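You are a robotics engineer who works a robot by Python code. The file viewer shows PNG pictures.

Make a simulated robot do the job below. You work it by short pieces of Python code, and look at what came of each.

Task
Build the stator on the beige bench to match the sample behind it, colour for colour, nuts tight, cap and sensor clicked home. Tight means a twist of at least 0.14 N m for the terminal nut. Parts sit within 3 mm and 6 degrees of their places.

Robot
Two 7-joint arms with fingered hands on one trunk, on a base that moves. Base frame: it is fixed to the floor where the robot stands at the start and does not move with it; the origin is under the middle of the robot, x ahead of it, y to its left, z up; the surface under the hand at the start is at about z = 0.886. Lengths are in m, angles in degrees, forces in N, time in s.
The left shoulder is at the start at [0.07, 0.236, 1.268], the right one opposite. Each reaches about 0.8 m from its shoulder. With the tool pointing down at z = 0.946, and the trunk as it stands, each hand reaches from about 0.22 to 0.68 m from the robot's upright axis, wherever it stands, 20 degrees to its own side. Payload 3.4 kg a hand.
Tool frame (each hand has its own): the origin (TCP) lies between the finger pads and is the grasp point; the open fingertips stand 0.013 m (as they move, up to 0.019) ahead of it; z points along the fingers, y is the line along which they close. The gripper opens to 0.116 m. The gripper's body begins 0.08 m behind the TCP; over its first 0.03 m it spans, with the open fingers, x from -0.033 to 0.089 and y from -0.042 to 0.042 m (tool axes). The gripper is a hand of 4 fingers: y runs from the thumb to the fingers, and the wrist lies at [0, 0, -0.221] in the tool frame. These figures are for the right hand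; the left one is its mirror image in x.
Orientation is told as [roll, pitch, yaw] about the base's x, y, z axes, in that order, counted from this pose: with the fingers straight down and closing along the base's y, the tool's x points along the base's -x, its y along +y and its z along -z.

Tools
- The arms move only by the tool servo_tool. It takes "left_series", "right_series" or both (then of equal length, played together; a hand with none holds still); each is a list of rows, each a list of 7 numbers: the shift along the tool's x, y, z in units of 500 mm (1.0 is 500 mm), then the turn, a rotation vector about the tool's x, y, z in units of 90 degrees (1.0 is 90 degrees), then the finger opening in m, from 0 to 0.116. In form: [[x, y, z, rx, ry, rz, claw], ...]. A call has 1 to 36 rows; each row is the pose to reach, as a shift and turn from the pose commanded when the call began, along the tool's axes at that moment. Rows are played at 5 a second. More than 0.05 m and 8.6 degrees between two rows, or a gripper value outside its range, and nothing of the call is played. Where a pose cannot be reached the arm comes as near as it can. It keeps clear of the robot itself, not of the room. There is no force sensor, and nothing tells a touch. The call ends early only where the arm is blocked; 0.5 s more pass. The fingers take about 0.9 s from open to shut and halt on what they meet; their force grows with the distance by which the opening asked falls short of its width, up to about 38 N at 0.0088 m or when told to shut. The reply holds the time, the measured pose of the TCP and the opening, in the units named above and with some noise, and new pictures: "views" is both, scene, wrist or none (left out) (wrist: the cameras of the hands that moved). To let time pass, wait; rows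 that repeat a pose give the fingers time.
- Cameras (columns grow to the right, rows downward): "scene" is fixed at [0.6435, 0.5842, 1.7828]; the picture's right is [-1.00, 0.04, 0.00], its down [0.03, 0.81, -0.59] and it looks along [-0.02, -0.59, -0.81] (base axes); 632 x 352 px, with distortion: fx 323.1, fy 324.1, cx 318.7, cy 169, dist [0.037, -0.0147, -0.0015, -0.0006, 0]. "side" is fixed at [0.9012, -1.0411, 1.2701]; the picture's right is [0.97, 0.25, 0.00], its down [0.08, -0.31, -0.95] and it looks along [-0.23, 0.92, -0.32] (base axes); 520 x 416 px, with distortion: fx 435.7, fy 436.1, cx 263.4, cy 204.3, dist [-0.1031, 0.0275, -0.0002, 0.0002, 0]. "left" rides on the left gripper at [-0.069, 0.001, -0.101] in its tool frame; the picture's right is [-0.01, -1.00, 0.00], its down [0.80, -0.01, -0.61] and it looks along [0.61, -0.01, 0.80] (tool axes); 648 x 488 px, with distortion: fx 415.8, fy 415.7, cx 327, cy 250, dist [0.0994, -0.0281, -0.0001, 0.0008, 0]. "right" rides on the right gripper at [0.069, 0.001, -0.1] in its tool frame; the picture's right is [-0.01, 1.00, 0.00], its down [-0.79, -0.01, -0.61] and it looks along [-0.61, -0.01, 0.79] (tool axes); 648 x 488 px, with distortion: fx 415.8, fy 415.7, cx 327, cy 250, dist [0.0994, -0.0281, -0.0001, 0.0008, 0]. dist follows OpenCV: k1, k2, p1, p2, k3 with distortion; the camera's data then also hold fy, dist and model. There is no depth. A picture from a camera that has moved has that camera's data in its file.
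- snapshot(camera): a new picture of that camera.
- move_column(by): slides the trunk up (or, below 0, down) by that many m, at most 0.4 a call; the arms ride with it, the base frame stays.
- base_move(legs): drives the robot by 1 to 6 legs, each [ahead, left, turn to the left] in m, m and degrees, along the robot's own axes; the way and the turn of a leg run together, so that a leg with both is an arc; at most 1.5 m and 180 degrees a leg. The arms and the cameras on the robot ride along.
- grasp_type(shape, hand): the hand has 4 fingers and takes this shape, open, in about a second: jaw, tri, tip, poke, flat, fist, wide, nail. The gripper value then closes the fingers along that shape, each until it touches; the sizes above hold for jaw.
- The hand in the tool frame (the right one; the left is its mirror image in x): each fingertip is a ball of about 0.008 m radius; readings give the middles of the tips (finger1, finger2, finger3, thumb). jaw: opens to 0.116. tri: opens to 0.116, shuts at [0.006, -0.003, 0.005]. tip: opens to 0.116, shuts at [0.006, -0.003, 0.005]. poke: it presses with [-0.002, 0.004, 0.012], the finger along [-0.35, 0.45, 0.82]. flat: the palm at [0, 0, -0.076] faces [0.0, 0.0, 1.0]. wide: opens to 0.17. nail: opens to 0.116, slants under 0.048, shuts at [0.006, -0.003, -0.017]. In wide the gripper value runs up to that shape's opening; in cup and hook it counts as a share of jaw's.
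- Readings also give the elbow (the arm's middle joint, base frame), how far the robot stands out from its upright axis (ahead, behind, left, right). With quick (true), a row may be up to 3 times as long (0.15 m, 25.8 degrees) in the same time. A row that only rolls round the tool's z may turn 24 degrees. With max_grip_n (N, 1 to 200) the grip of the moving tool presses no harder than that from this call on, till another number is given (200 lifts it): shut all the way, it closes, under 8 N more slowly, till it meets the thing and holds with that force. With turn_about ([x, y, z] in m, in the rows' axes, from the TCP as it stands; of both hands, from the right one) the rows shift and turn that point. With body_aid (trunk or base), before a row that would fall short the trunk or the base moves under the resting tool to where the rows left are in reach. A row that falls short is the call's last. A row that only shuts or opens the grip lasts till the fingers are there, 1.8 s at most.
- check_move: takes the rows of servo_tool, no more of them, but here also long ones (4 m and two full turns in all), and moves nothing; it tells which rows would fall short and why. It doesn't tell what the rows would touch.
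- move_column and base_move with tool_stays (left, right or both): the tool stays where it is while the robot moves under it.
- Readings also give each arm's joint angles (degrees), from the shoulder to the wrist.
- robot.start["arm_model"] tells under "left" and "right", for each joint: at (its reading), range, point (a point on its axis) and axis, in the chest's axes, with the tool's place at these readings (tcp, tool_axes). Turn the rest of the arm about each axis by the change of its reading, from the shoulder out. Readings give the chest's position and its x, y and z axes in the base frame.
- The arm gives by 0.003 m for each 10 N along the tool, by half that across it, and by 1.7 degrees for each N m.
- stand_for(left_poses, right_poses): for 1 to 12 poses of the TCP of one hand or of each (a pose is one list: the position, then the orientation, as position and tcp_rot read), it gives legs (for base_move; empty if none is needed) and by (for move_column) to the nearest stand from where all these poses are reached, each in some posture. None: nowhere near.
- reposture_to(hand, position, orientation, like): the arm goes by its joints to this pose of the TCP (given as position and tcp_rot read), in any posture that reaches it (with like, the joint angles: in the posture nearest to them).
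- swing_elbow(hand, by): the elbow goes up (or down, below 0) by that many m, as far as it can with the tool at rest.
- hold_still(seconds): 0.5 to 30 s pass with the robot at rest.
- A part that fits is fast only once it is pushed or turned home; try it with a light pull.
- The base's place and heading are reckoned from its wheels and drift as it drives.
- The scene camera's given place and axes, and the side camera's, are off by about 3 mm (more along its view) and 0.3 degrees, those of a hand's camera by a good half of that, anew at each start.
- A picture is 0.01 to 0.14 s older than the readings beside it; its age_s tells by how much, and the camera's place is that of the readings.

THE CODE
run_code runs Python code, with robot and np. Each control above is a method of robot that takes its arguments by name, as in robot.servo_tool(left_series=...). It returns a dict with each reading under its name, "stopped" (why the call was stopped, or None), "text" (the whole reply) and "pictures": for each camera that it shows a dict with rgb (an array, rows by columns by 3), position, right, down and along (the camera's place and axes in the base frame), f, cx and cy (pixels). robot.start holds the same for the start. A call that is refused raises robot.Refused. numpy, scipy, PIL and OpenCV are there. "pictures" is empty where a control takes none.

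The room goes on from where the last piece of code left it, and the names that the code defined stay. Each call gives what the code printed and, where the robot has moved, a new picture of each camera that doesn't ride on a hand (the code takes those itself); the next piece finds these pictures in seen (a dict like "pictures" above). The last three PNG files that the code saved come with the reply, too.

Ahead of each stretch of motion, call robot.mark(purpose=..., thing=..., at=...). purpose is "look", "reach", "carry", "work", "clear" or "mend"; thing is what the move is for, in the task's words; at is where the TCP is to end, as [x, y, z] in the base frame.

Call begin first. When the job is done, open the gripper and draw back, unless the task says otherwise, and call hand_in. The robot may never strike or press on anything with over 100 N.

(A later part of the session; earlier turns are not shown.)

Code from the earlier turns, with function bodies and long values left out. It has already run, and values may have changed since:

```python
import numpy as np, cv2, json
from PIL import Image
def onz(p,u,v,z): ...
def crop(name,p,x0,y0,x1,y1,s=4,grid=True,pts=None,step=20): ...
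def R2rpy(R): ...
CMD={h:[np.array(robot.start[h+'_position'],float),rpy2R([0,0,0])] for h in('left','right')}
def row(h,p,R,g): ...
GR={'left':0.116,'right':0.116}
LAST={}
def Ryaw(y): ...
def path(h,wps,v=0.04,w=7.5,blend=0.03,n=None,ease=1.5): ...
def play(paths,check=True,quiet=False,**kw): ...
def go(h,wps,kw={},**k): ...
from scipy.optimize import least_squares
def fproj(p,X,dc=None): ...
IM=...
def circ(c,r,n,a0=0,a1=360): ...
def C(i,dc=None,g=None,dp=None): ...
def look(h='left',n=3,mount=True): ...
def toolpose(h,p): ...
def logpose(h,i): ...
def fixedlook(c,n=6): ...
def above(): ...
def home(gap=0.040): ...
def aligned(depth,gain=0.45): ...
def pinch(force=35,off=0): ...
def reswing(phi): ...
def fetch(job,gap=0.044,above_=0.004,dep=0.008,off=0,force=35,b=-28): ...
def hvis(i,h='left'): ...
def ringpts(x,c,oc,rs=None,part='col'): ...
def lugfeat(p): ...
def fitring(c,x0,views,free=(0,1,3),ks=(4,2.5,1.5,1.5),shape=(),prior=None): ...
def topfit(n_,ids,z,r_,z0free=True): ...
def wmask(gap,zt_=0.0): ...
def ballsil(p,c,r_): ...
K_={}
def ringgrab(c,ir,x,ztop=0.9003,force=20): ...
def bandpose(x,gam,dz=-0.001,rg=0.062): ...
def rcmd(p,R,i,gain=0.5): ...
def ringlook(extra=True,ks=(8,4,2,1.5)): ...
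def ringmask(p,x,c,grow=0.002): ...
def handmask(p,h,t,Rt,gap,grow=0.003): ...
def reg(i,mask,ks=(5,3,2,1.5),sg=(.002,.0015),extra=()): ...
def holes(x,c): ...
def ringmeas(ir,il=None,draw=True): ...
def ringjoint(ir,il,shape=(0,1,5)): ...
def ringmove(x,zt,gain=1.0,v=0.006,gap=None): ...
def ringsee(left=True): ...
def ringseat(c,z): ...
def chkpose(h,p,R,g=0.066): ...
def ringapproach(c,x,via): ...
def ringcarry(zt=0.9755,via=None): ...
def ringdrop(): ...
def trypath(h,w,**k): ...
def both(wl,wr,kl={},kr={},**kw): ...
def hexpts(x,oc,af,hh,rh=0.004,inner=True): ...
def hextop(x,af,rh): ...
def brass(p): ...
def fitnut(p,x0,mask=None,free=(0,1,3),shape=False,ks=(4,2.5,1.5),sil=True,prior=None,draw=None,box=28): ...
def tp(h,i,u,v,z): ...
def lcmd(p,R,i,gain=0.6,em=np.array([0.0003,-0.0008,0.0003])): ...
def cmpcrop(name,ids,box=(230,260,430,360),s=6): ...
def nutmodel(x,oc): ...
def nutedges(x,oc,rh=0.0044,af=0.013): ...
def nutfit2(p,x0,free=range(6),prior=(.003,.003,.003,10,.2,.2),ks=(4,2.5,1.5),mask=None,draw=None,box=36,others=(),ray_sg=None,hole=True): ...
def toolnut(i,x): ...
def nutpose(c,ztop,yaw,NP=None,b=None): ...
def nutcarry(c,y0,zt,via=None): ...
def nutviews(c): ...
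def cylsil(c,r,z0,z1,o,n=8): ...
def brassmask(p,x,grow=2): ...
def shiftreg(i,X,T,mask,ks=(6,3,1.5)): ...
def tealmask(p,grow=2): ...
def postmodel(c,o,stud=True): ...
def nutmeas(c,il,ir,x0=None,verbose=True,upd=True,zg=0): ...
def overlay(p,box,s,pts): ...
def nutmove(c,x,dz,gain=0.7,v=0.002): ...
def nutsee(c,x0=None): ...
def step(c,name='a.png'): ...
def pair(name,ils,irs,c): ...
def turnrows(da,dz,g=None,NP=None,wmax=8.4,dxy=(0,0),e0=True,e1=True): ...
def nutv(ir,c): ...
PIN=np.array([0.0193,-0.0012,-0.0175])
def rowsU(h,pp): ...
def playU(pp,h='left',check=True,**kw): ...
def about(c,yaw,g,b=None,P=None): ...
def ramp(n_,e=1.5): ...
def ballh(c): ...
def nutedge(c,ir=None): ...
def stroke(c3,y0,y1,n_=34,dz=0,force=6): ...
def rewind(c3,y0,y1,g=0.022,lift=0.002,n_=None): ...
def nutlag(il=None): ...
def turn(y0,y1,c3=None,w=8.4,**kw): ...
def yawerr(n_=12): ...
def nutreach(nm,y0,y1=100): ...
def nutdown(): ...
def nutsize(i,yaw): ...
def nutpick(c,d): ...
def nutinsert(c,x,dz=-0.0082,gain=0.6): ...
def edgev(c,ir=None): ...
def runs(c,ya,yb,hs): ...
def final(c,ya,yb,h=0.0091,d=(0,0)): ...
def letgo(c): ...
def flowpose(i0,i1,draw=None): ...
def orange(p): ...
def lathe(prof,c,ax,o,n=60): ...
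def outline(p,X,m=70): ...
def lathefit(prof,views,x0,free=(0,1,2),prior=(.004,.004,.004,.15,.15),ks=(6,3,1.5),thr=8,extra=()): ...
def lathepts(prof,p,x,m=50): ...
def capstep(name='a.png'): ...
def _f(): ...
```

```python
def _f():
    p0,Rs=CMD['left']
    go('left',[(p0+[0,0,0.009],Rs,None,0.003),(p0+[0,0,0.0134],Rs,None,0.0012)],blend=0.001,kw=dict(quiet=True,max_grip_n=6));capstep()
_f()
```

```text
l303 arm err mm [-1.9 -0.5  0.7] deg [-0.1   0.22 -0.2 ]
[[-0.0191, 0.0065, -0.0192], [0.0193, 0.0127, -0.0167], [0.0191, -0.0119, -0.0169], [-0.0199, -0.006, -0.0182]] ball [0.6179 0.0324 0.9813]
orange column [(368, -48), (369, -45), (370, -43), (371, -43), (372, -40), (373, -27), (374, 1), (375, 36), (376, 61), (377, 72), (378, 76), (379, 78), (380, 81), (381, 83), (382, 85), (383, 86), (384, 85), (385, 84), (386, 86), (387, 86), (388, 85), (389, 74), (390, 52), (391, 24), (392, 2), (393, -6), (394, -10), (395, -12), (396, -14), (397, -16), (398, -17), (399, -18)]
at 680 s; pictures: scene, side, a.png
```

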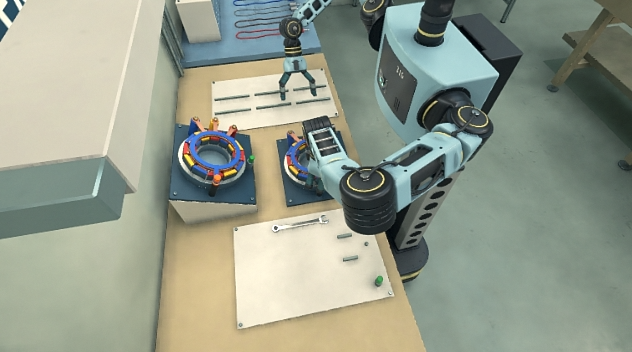

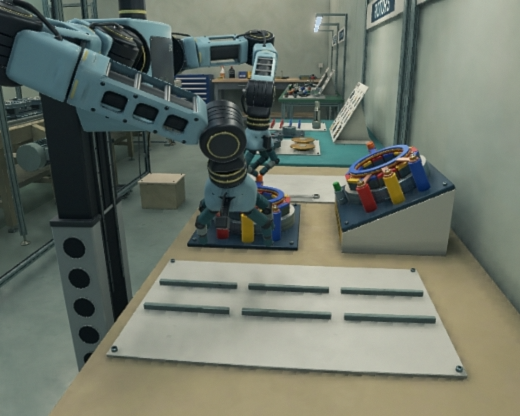

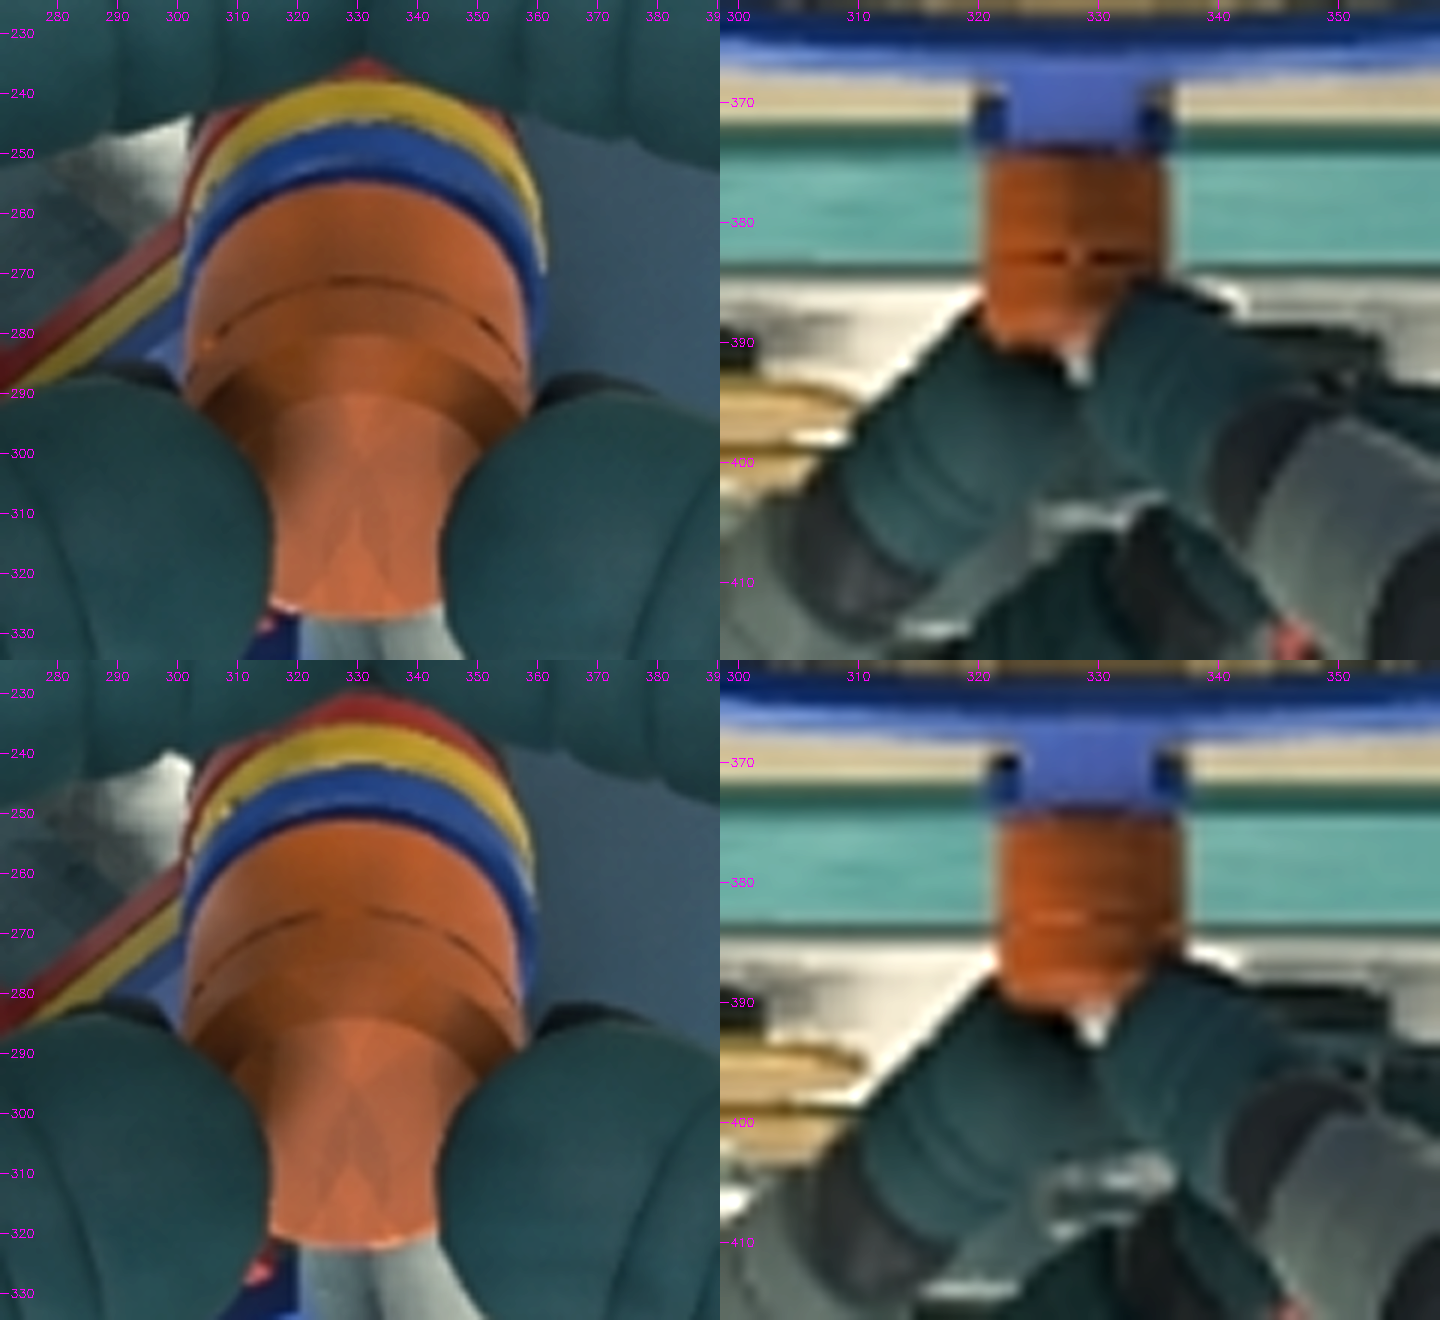

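```python
def _f():
    p0,Rs=CMD['left']
    go('left',[(p0+[0,0,0.0025],Rs,None,0.001)],kw=dict(quiet=True));capstep()
_f()
```

```text
l305 arm err mm [-2.8 -1.4  1.7] deg [-0.23  0.09 -0.23]
[[-0.0191, 0.0065, -0.0192], [0.0192, 0.0068, -0.02], [0.0187, -0.0072, -0.0206], [-0.0199, -0.006, -0.0182]] ball [0.6169 0.0316 0.9848]
orange column [(368, -46), (369, -43), (370, -41), (371, -41), (372, -39), (373, -31), (374, -7), (375, 29), (376, 59), (377, 74), (378, 79), (379, 81), (380, 82), (381, 85), (382, 89), (383, 89), (384, 87), (385, 87), (386, 88), (387, 90), (388, 93), (389, 91), (390, 76), (391, 50), (392, 26), (393, 12), (394, 2), (395, -4), (396, -8), (397, -11), (398, -13), (399, -14)]
at 681 s; pictures: scene, side, a.png
```

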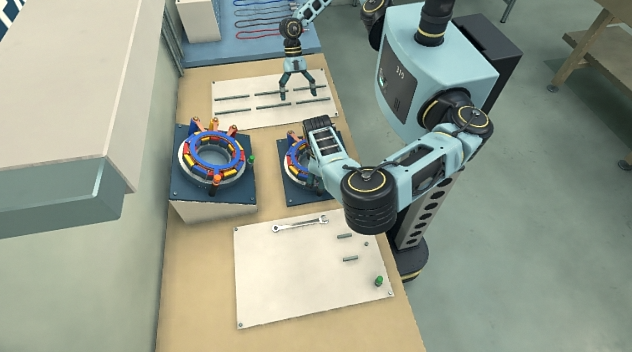

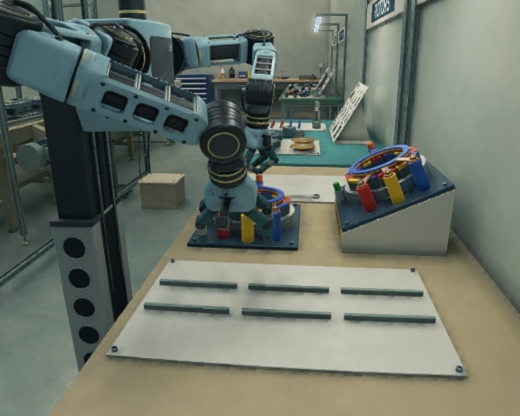

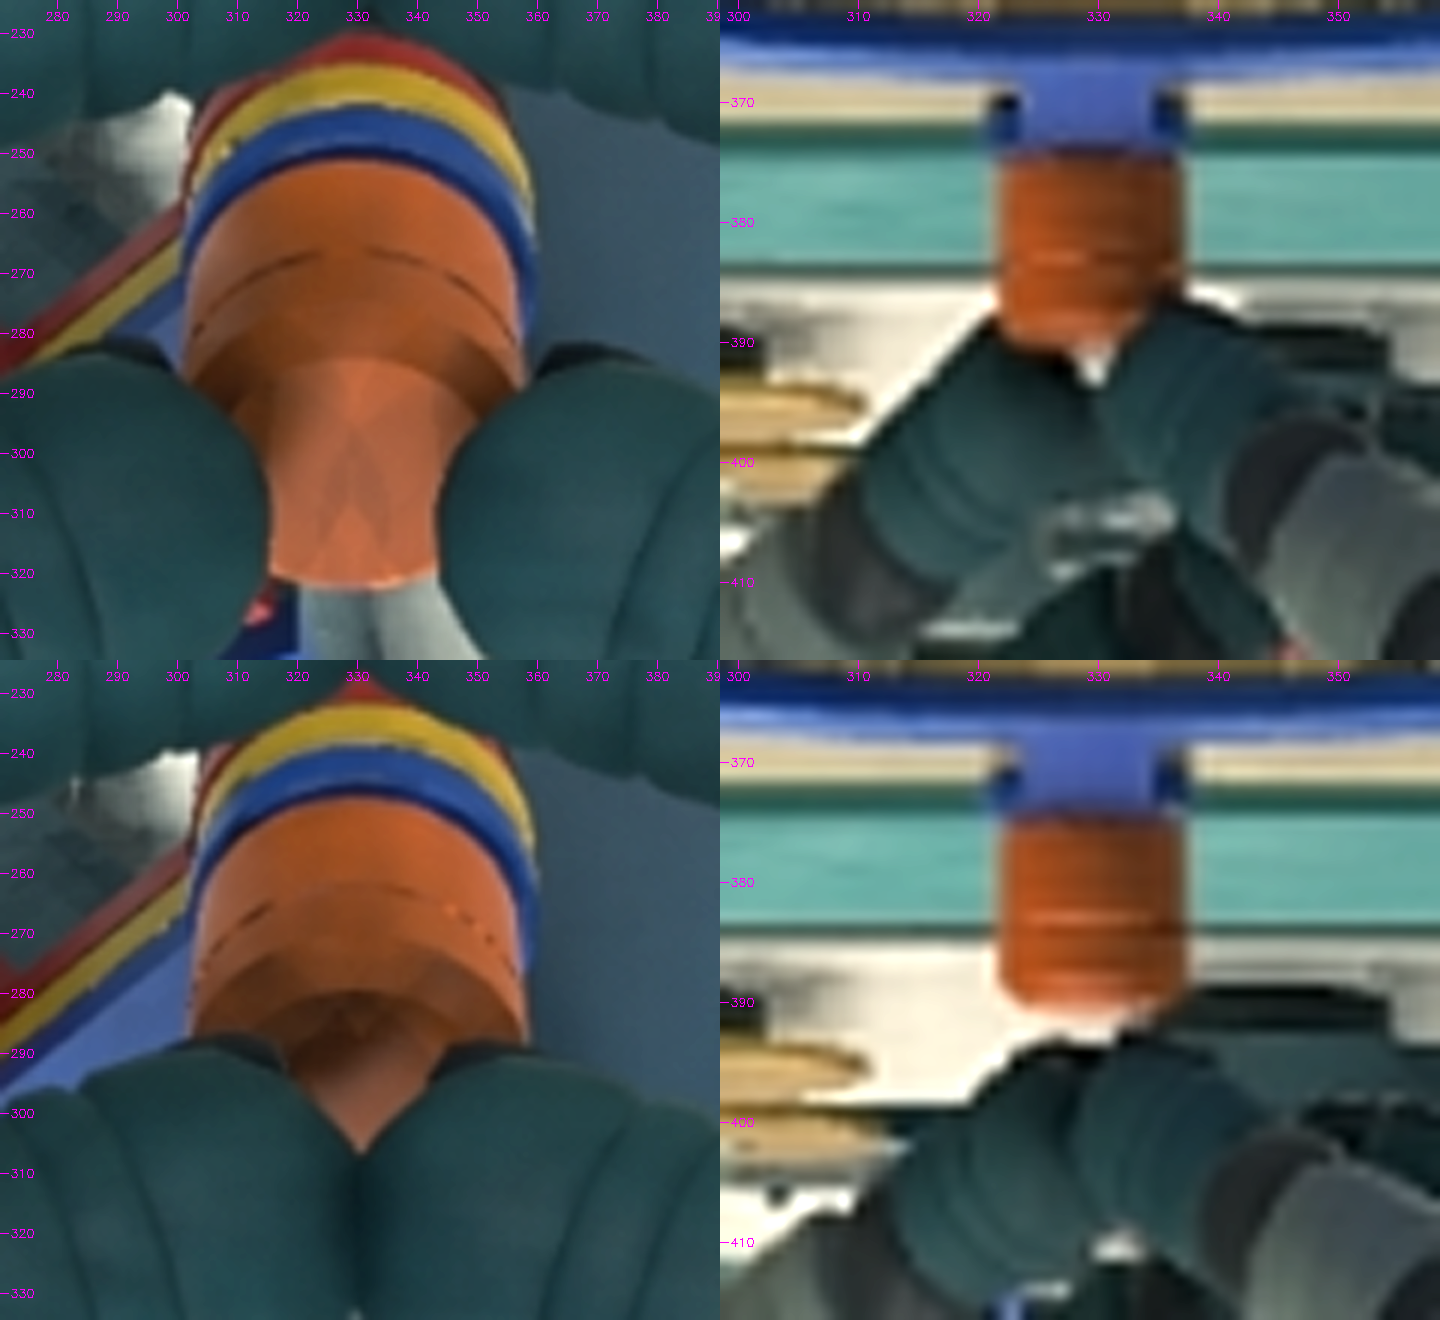

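```python
SEN=np.array([0.4715,0.3208,0.926]);SOC=np.array([0.5240,-0.0959,0.9233])
def _f():
    for y in(145,160):
        for c in(SEN+[0,0,0.004],SEN+[0,0,0.035],SEN+[0,0,0.06],SOC+[0,0,0.06],SOC+[0,0,0.015]):
            p,Rk,_=about(c,y,0,-7);t=robot.check_move(left_series=[row('left',p,Rk,0.023)])['text'];print(y,c.round(3),t.split('\n')[0][:200])
    sc=fixedlook('scene',8);p=C(sc);u,v=fproj(p,SEN)[0].astype(int);crop('a.png',p,u-20,v-15,u+20,v+25,22,step=10,pts=fproj(p,SEN))
    pr=C(K_['i']);u,v=fproj(pr,SOC)[0].astype(int);crop('b.png',pr,u-45,v-45,u+45,v+45,10,step=10,pts=fproj(pr,circ(SOC,0.011,16)[0]))
    print(LAST['left_elbow'] if 'left_elbow' in LAST else [k for k in LAST])
_f()
```

```text
145 [0.472 0.321 0.93 ] every row is in reach
145 [0.472 0.321 0.961] every row is in reach
145 [0.472 0.321 0.986] every row is in reach
145 [ 0.524 -0.096  0.983] every row is in reach
145 [ 0.524 -0.096  0.938] every row is in reach
160 [0.472 0.321 0.93 ] every row is in reach
160 [0.472 0.321 0.961] every row is in reach
160 [0.472 0.321 0.986] every row is in reach
160 [ 0.524 -0.096  0.983] every row is in reach
160 [ 0.524 -0.096  0.938] every row is in reach
[0.5413, 0.3014, 1.3029]
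at 681 s; pictures: scene, side, a.png, b.png
```

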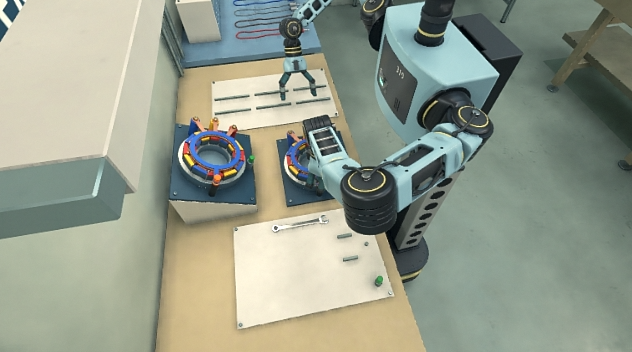

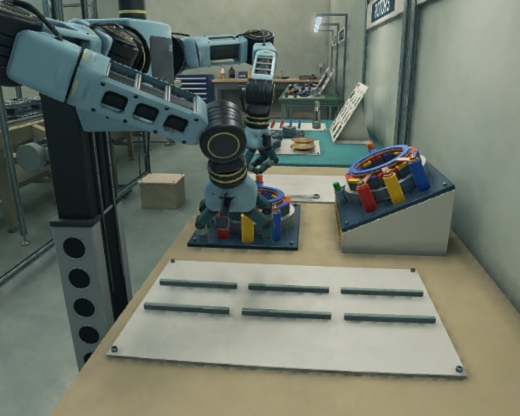

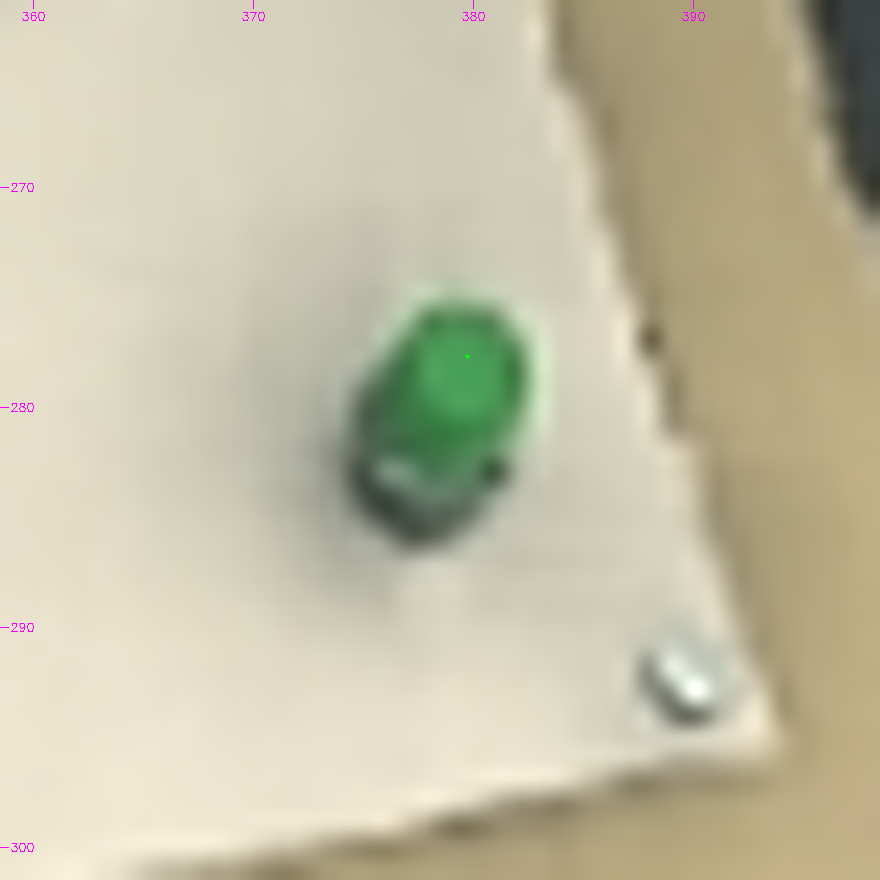

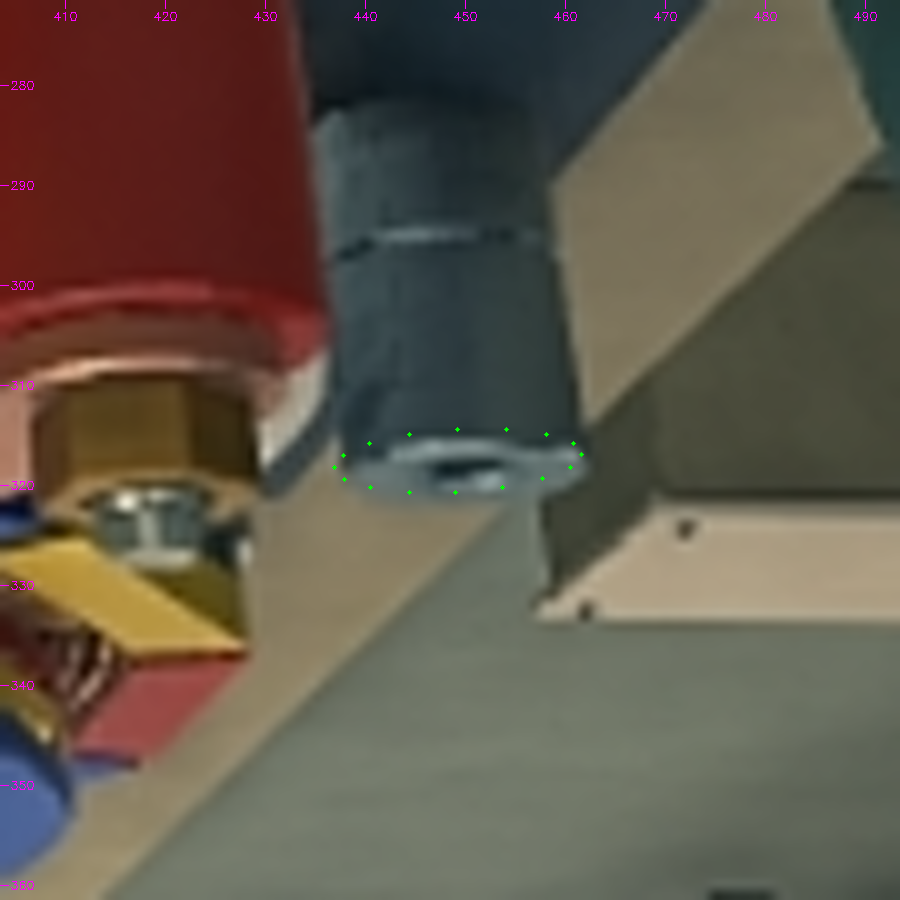

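```python
def green(p):
    im=p['rgb'].astype(float);return im[...,1]-0.5*(im[...,0]+im[...,2])
def _f():
    n=SEN;robot.mark(purpose='reach',thing='sensor',at=[float(v) for v in about(n+[0,0,0.004],150,0,-7)[0]])
    c0=CMD['left'][0]+CMD['left'][1]@PIN;W=[]
    for cc,y,g,v in(([c0[0],c0[1],1.005],145,0.0,0.02),([0.55,0.17,1.0],148,0.023,0.04),([n[0],n[1],0.98],150,0.023,0.035),([n[0],n[1],0.958],150,0.023,0.02)):
        p,Rk,_=about(cc,y,0,-7);W.append((p,Rk,g,v))
    go('left',W,blend=0.03,ease=2,kw=dict(quiet=True));print(LAST['left_joint angles'],LAST['left_fingertips'])
    il=look('left',4);logpose('left',il);K_['il']=il;p=C(il)
    u,v=fproj(p,SEN)[0].astype(int);crop('a.png',p,u-50,v-75,u+50,v+35,9,pts=fproj(p,circ(SEN,0.007,16)[0]),step=10)
    Image.fromarray(p['rgb']).save('b.png')
_f()
```

```text
CHECK left hand would fall short: row 8, 9 (row 8: joint 4 at its end (1 is at the shoulder); short by 0.034 m and 0.0 degrees; another posture of the arm reaches the last pose; with body_aid the robot looks for a place from which the rows are in reach)
left fingertips at the last pose, as now bent (base frame): [[0.435, 0.333, 0.964], [0.467, 0.313, 0.961], [0.474, 0.325, 0.961], [0.441, 0.344, 0.963]]
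Traceback (most recent call last):
  File "code179", line 13, in <module>
    _f()
    ~~^^
  File "code179", line 9, in _f
    go('left',W,blend=0.03,ease=2,kw=dict(quiet=True));print(LAST['left_joint angles'],LAST['left_fingertips'])
    ~~^^^^^^^^^^^^^^^^^^^^^^^^^^^^^^^^^^^^^^^^^^^^^^^^
  File "code10", line 54, in go
    def go(h,wps,kw={},**k): return play({h:path(h,wps,**k)},**kw)
                                    ~~~~^^^^^^^^^^^^^^^^^^^^^^^^^^
  File "code10", line 46, in play
    print('CHECK',c['text']); raise RuntimeError('not in reach')
                              ^^^^^^^^^^^^^^^^^^^^^^^^^^^^^^^^^^
RuntimeError: not in reach
at 681 s; pictures: scene, side
```

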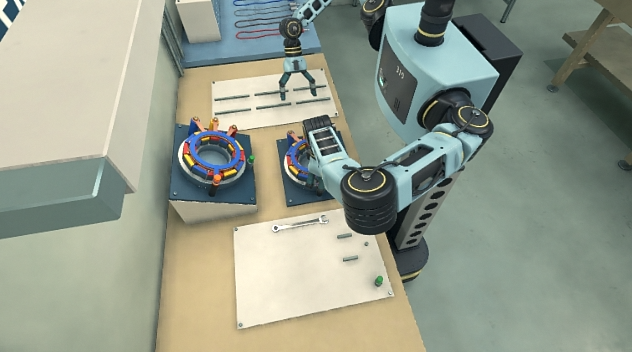

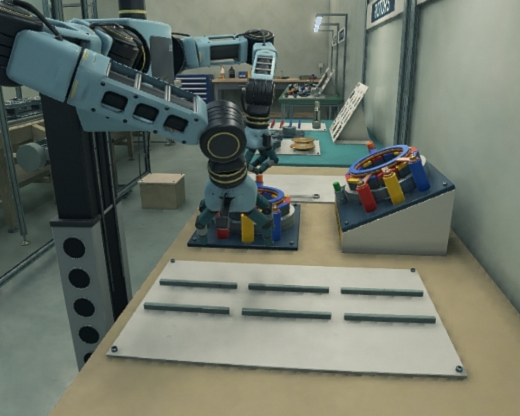

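```python
def _f():
    print({k:v for k,v in LAST.items() if 'chest' in k})
    n=SEN;c0=CMD['left'][0]+CMD['left'][1]@PIN
    def W_(L): return [(*about(cc,y,0,-7)[:2],g,v) for cc,y,g,v in L]
    K_['toSen']=W_((([c0[0],c0[1],1.003],145,0.0,0.02),([0.61,0.18,0.99],147,0.023,0.04),([0.55,0.29,0.98],149,0.023,0.04),([n[0],n[1],0.975],150,0.023,0.03),([n[0],n[1],0.958],150,0.023,0.02)))
    pp=trypath('left',K_['toSen'],blend=0.04,ease=2)
    for mid in([(0.56,0.28,0.975),(0.595,0.14,0.985),(0.56,0.0,0.99)],[(0.55,0.28,0.975),(0.58,0.14,0.985),(0.55,0.0,0.99)],[(0.54,0.27,0.975),(0.565,0.14,0.98),(0.54,0.0,0.985)]):
        L=[([n[0],n[1],0.97],150,0,0.1)]+[(m,150,0,0.06) for m in mid]+[([SOC[0],SOC[1],0.99],150,0,0.06),([SOC[0],SOC[1],0.97],150,0,0.06)]
        q=pp[3::3]+path('left',[pp[-1][:2]+(0.023,1.0)]+W_(L),blend=0.04,ease=1)[8:]
        print(len(q),robot.check_move(left_series=[row('left',*x) for x in q])['text'].split('\n')[0][:200])
_f()
```

```text
{'chest position': [0.3079, -0.1082, 1.2786], 'chest axes': [[0.977, 0.2131, -0.002], [-0.2131, 0.977, 0.0011], [0.0022, -0.0007, 1.0]]}
14 every row is in reach
7 left hand would fall short: row 5, 6, 7 (row 5: joint 4 at its end (1 is at the shoulder); short by 0.319 m and 0.0 degrees; another posture of the arm reaches the last pose; with body_aid the robot l
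6 left hand would fall short: row 5, 6 (row 5: joint 4 at its end (1 is at the shoulder); short by 0.368 m and 0.0 degrees; another posture of the arm reaches the last pose; with body_aid the robot look
6 left hand would fall short: row 5, 6 (row 5: joint 4 at its end (1 is at the shoulder); short by 0.368 m and 0.0 degrees; another posture of the arm reaches the last pose; with body_aid the robot look
at 681 s; pictures: scene, side
```

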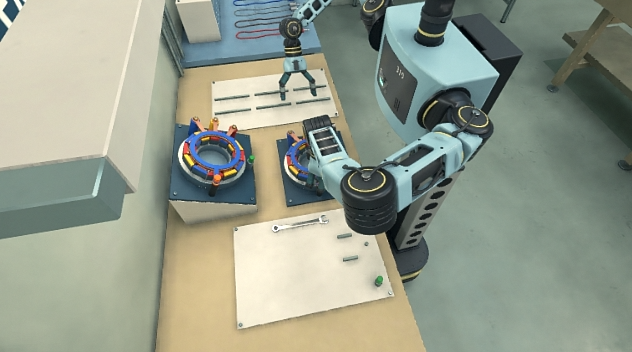

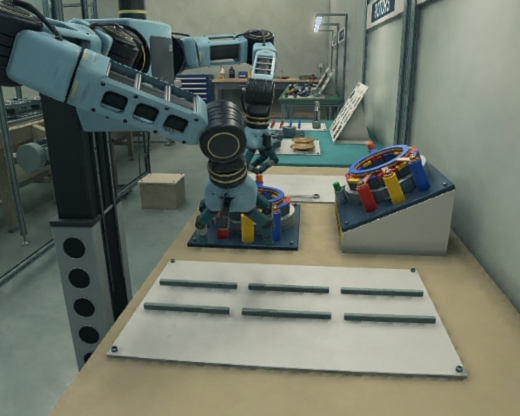

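```python
def _f():
    n=SEN;robot.mark(purpose='reach',thing='sensor',at=[float(v) for v in about(n+[0,0,0.004],150,0,-7)[0]])
    go('left',K_['toSen'],blend=0.04,ease=2,kw=dict(quiet=True));print(LAST['left_joint angles'],LAST['left_fingertips'])
    il=look('left',4);logpose('left',il);K_['il']=il;p=C(il)
    u,v=fproj(p,SEN)[0].astype(int);crop('a.png',p,u-50,v-75,u+50,v+35,9,pts=fproj(p,circ(SEN,0.007,16)[0]),step=10)
    Image.fromarray(p['rgb']).save('b.png')
_f()
```

```text
[96.2, 112.7, -121.8, 138.2, -112.9, 81.4, 76.9] [[-0.0184, 0.019, -0.0168], [0.0185, 0.0198, -0.0169], [0.0195, -0.0198, -0.0163], [-0.0193, -0.0198, -0.0165]]
l308 arm err mm [-1.5 -0.4 -0.1] deg [-0.43 -0.16 -0.03]
at 685 s; pictures: scene, side, a.png, b.png
```

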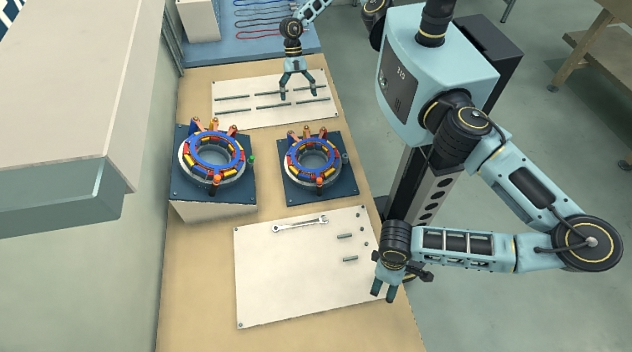

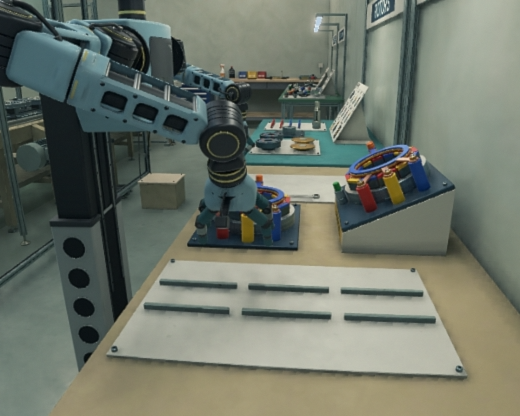

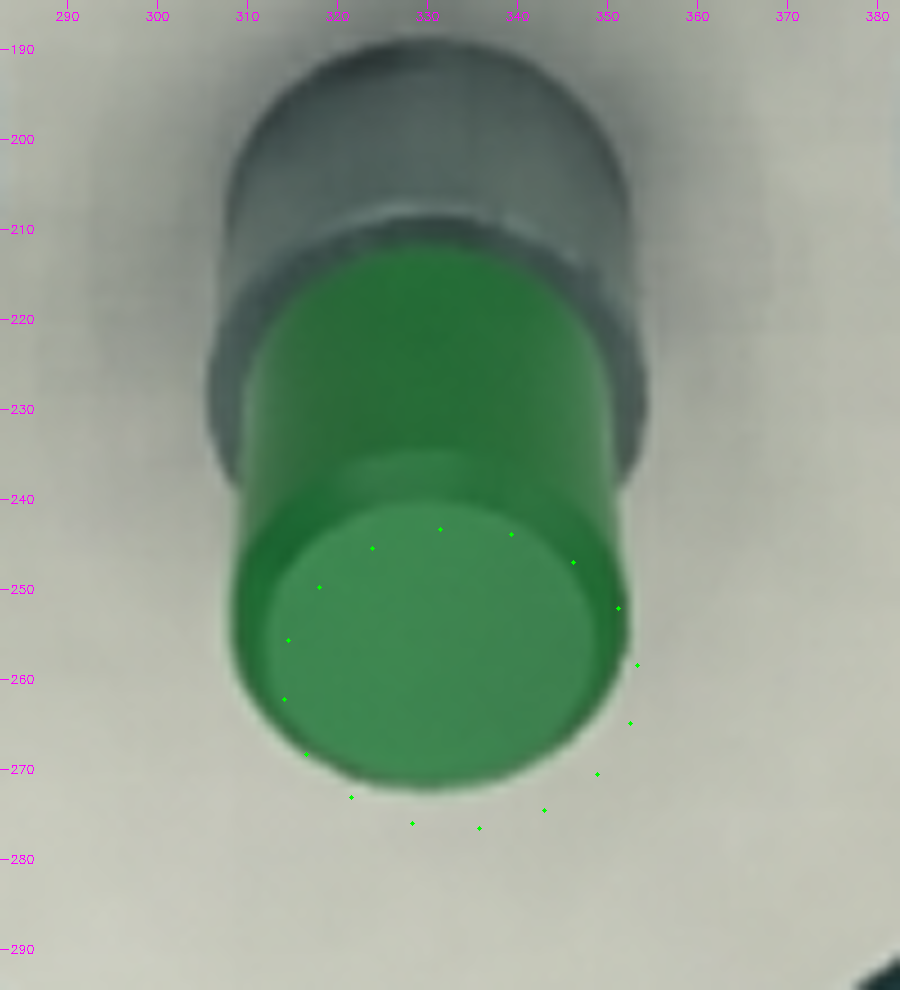

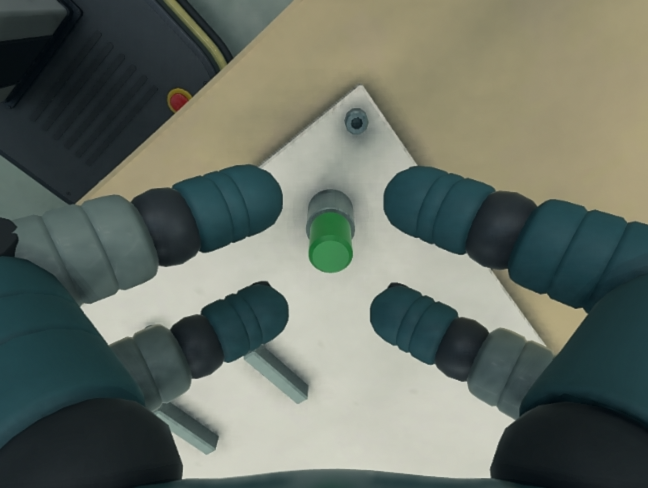

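```python
def _f():
    p=C(K_['il']);t,Rt=toolpose('left',IM[K_['il']][1])
    base=[(308.3,204),(312,197),(319,191.3),(330,188.7),(341,191.3),(348,197),(352,204)]
    ht=[(305.4,228),(307.5,219.5),(313,213.3),(320,209.7),(330,208),(340,210),(347,214),(352.5,220),(354.5,228),(308.5,238),(351.5,238)]
    hb=[(310,225.5),(313.5,219),(320,213.7),(330,211.4),(340,213.7),(346.5,219),(350,225.5)]
    sh=[(308,252),(311,243.5),(319,237),(330,234.3),(341,237),(349,243.5),(352.3,252)]
    top=[(312,257),(314.5,249),(321,242.8),(330,240.4),(339,242.5),(346,248.5),(348.8,256),(330,272.5),(321,270.3),(339,270.5)]
    def res(x):
        cx,cy,rh,zh,r,z1,rt,z2=x;out=[]
        for L,z,rr in((base,0.8865,rh),(ht,zh,rh),(hb,zh,r),(sh,z1,r),(top,z2,rt)): out+=[np.linalg.norm(onz(p,u,v,z)[:2]-[cx,cy])-rr for u,v in L]
        return np.array(out)*1000
    s=least_squares(res,[*SEN[:2],0.01,0.905,0.008,0.922,0.0065,0.924],x_scale=0.001);x=s.x;print(x.round(4),np.abs(s.fun).max());K_['sen']=x
    X=np.concatenate([circ([x[0],x[1],z],r,24)[0] for z,r in((0.8865,x[2]),(x[3],x[2]),(x[3],x[4]),(x[5],x[4]),(x[7],x[6]))])
    crop('a.png',p,283,185,383,285,9,pts=fproj(p,X),step=10)
    sc=fixedlook('scene',8);crop('b.png',C(sc),165,110,365,215,6,grid=False)
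    sd=fixedlook('side',8);crop('c.png',C(sd),235,135,445,235,6,grid=False)
_f()
```

```text
[0.4698 0.3203 0.0096 0.9053 0.008  0.9238 0.0066 0.9257] 0.27678484150253646
at 685 s; pictures: a.png, b.png, c.png
```

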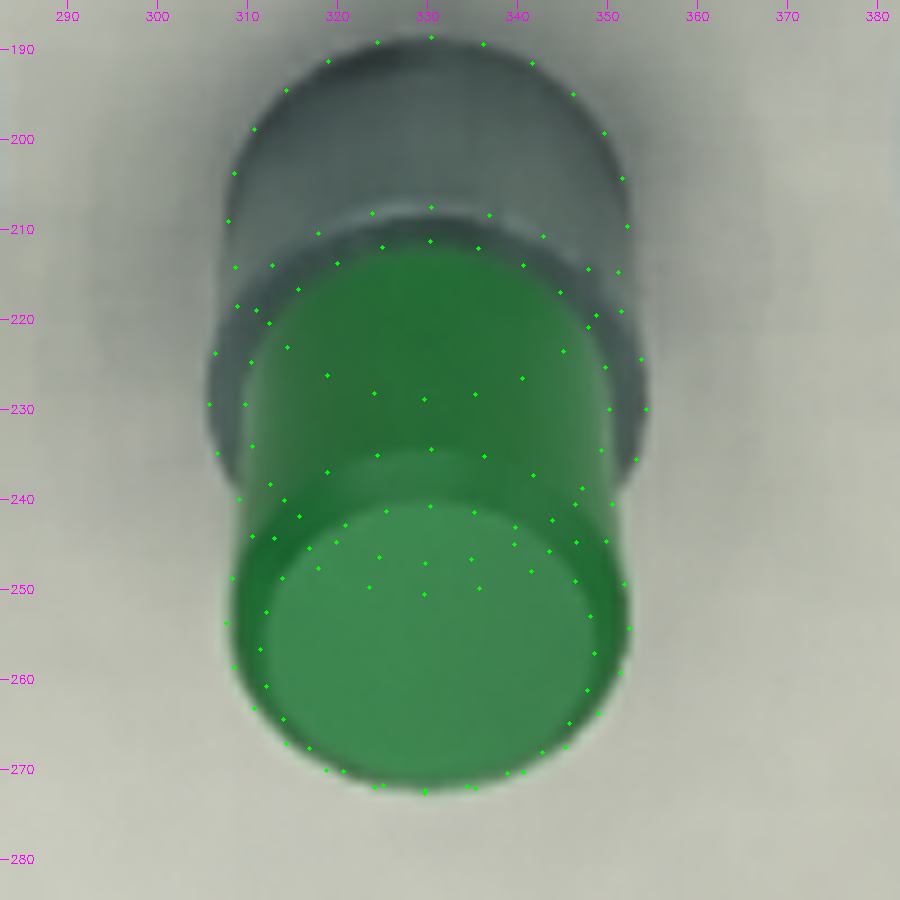

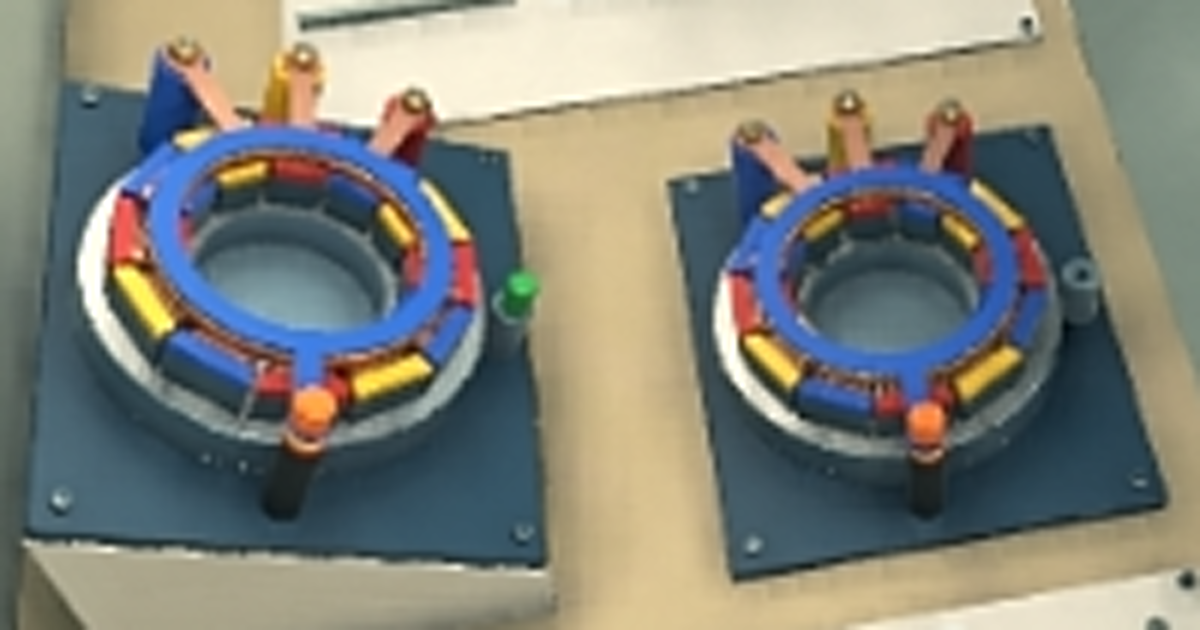

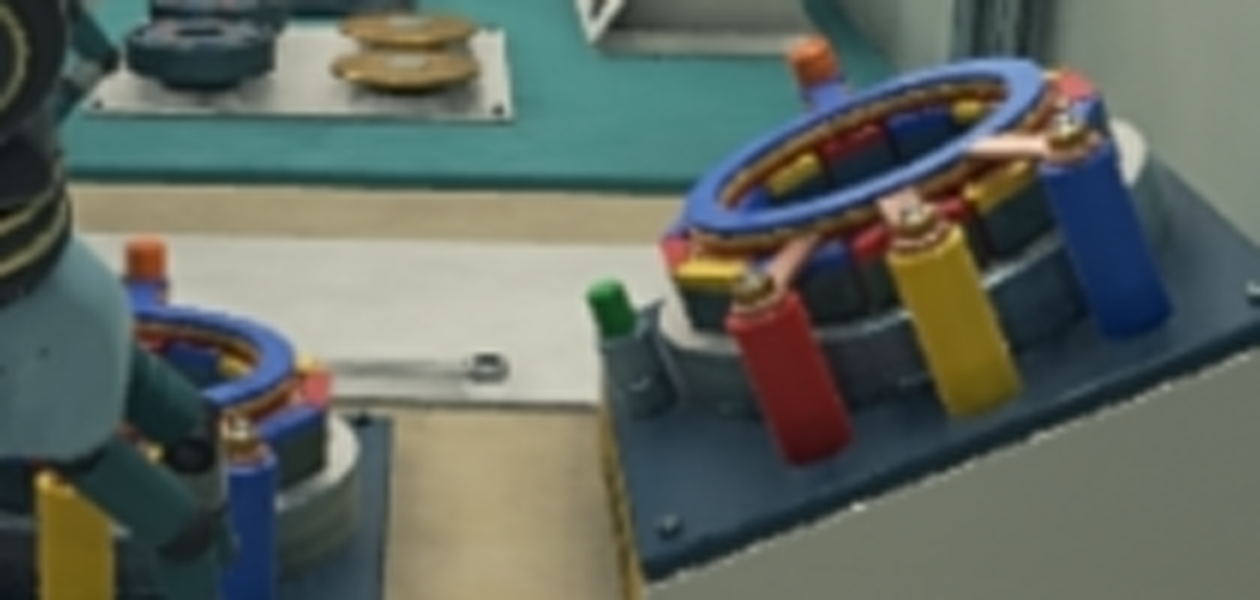

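```python
SPROF=[(0.0066,0),(0.0080,-0.0019),(0.0080,-0.0203)]
def _f():
    il=K_['il'];p=C(il);x=K_['sen']
    xc,q=lathefit(SPROF,[(p,green(p),None)],[x[0],x[1],x[7],0,0],free=(0,1),thr=5);print(xc.round(4),q)
    pl,Rl,_=about(xc[:3],150,0,-7,P=np.array([0.0190,-0.0010,-0.0142]));pl,Rl=lcmd(pl,Rl,il,0.5,np.array([-0.0018,-0.0004,0.0015]))
    go('left',[(pl+[0,0,0.010],Rl,None,0.02),(pl,Rl,None,0.004)],blend=0.003,kw=dict(quiet=True))
    i2=look('left',4);t,Rt=logpose('left',i2);K_['il']=i2;p=C(i2)
    for fr in((0,1),(0,1,2)):
        x2,q=lathefit(SPROF,[(p,green(p),tealmask(p,2)&(np.abs(np.arange(648)-330)>33)[None,:])],xc,free=fr,thr=5);print(x2.round(4),q,((x2[:3]-t)@Rt).round(4))
    K_['sx']=x2;crop('a.png',p,260,225,400,345,8,pts=lathepts(SPROF,p,x2),step=10)
_f()
```

```text
[0.4698 0.3203 0.9257 0.     0.    ] (70, 65, 0.47)
l311 arm err mm [-1.7 -0.2  0.2] deg [-0.18 -0.05 -0.03]
[0.4707 0.3208 0.9257 0.     0.    ] (69, 59, 0.42) [ 0.0196 -0.0018 -0.0148]
[0.4716 0.3203 0.9242 0.     0.    ] (70, 69, 0.09) [ 0.0208 -0.0018 -0.0135]
at 687 s; pictures: scene, side, a.png
```

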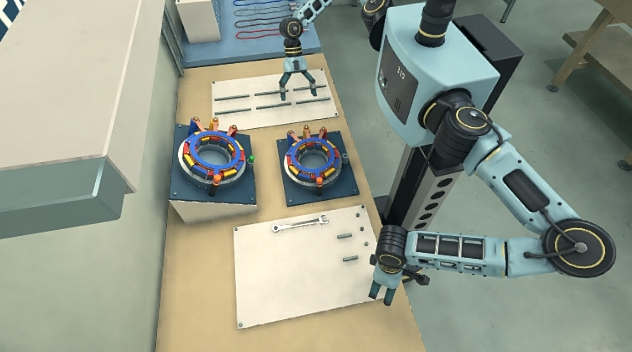

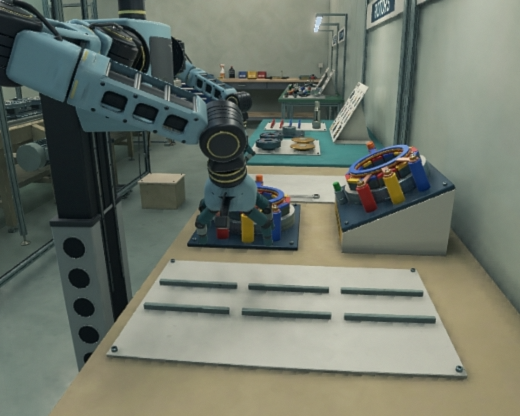

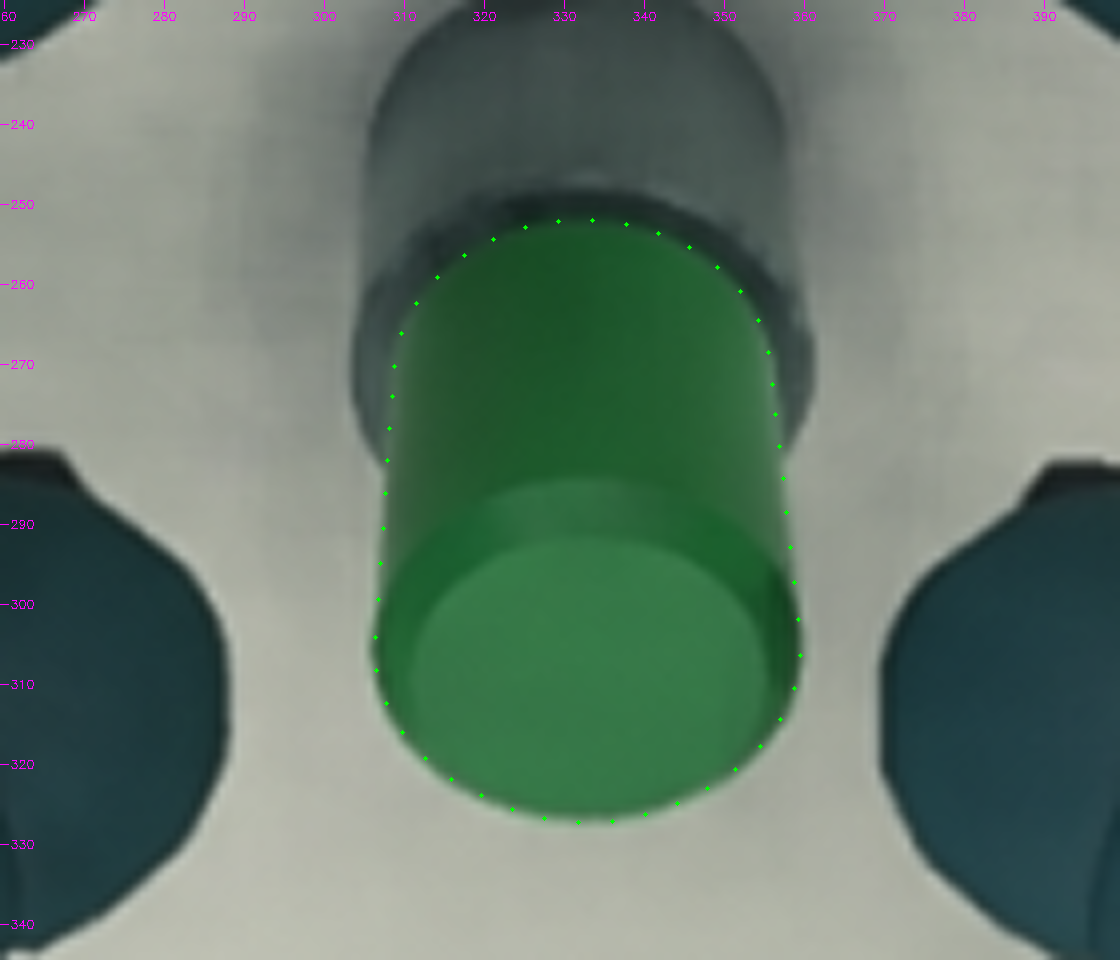

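```python
def smask(p):
    im=p['rgb'].astype(float);m=((im[...,2]>im[...,0]+8)&(im[...,2]>0.82*im[...,1])&(im[...,1]<110)).astype(np.uint8);m[:275]=0
    return cv2.dilate(cv2.morphologyEx(m,cv2.MORPH_OPEN,np.ones((3,3))),np.ones((7,7)))>0
def _f():
    Rl=CMD['left'][1];pl=CMD['left'][0]+Ryaw(R2rpy(Rl)[2])@np.array([0.0012,-0.0010,0.0006]);g=GR['left']
    play({'left':[(pl,Rl,g),(pl,Rl,0.0),(pl,Rl,0.0)]},check=False,quiet=True,max_grip_n=5);print(LAST['left_fingertips'])
    i1=look('left',3);t,Rt=logpose('left',i1);p=C(i1)
    x1,q=lathefit(SPROF,[(p,green(p),smask(p))],K_['sx'],free=(0,1),thr=5);print(x1.round(4),q,((x1[:3]-t)@Rt).round(4))
    robot.mark(purpose='carry',thing='sensor',at=[float(v) for v in about(SOC+[0,0,0.024],150,0,-7)[0]])
    play({'left':[(pl+[0,0,z],Rl,0.0) for z in(0.001,0.003,0.007,0.012,0.018,0.024,0.028)]},check=True,quiet=True);print(LAST['left_fingertips'])
    i2=look('left',4);t2,Rt2=logpose('left',i2);K_['il']=i2;p=C(i2)
    x0=x1.copy();x0[:3]=t2+Rt2@((x1[:3]-t)@Rt+[0,0,0.0005])
    x2,q=lathefit(SPROF,[(p,green(p),smask(p))],x0,free=(0,1,2,3,4),prior=(.002,.002,.0007,.05,.05),thr=5);print(x2.round(4),q,((x2[:3]-t2)@Rt2).round(4))
    K_['sx']=x2;cmpcrop('a.png',[i1,i2],(270,195,390,335),5)
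_f()
```

```text
[[-0.0195, 0.0074, -0.0182], [0.0188, 0.0119, -0.0177], [0.0191, -0.012, -0.0184], [-0.0187, -0.0055, -0.0182]]
l312 arm err mm [-2.7 -0.3  0.5] deg [-0.28 -0.14  0.04]
[0.4706 0.32   0.9242 0.     0.    ] (43, 43, 0.11) [ 0.0197 -0.0006 -0.0135]
[[-0.0195, 0.0074, -0.0182], [0.0196, 0.0111, -0.0178], [0.0188, -0.0109, -0.018], [-0.0187, -0.0055, -0.0182]]
l313 arm err mm [-1.5 -0.6 -0.2] deg [-0.24 -0.03 -0.04]
[ 0.4707  0.3195  0.9503 -0.0247 -0.014 ] (34, 34, 0.08) [ 0.019   0.     -0.0123]
at 691 s; pictures: scene, side, a.png
```

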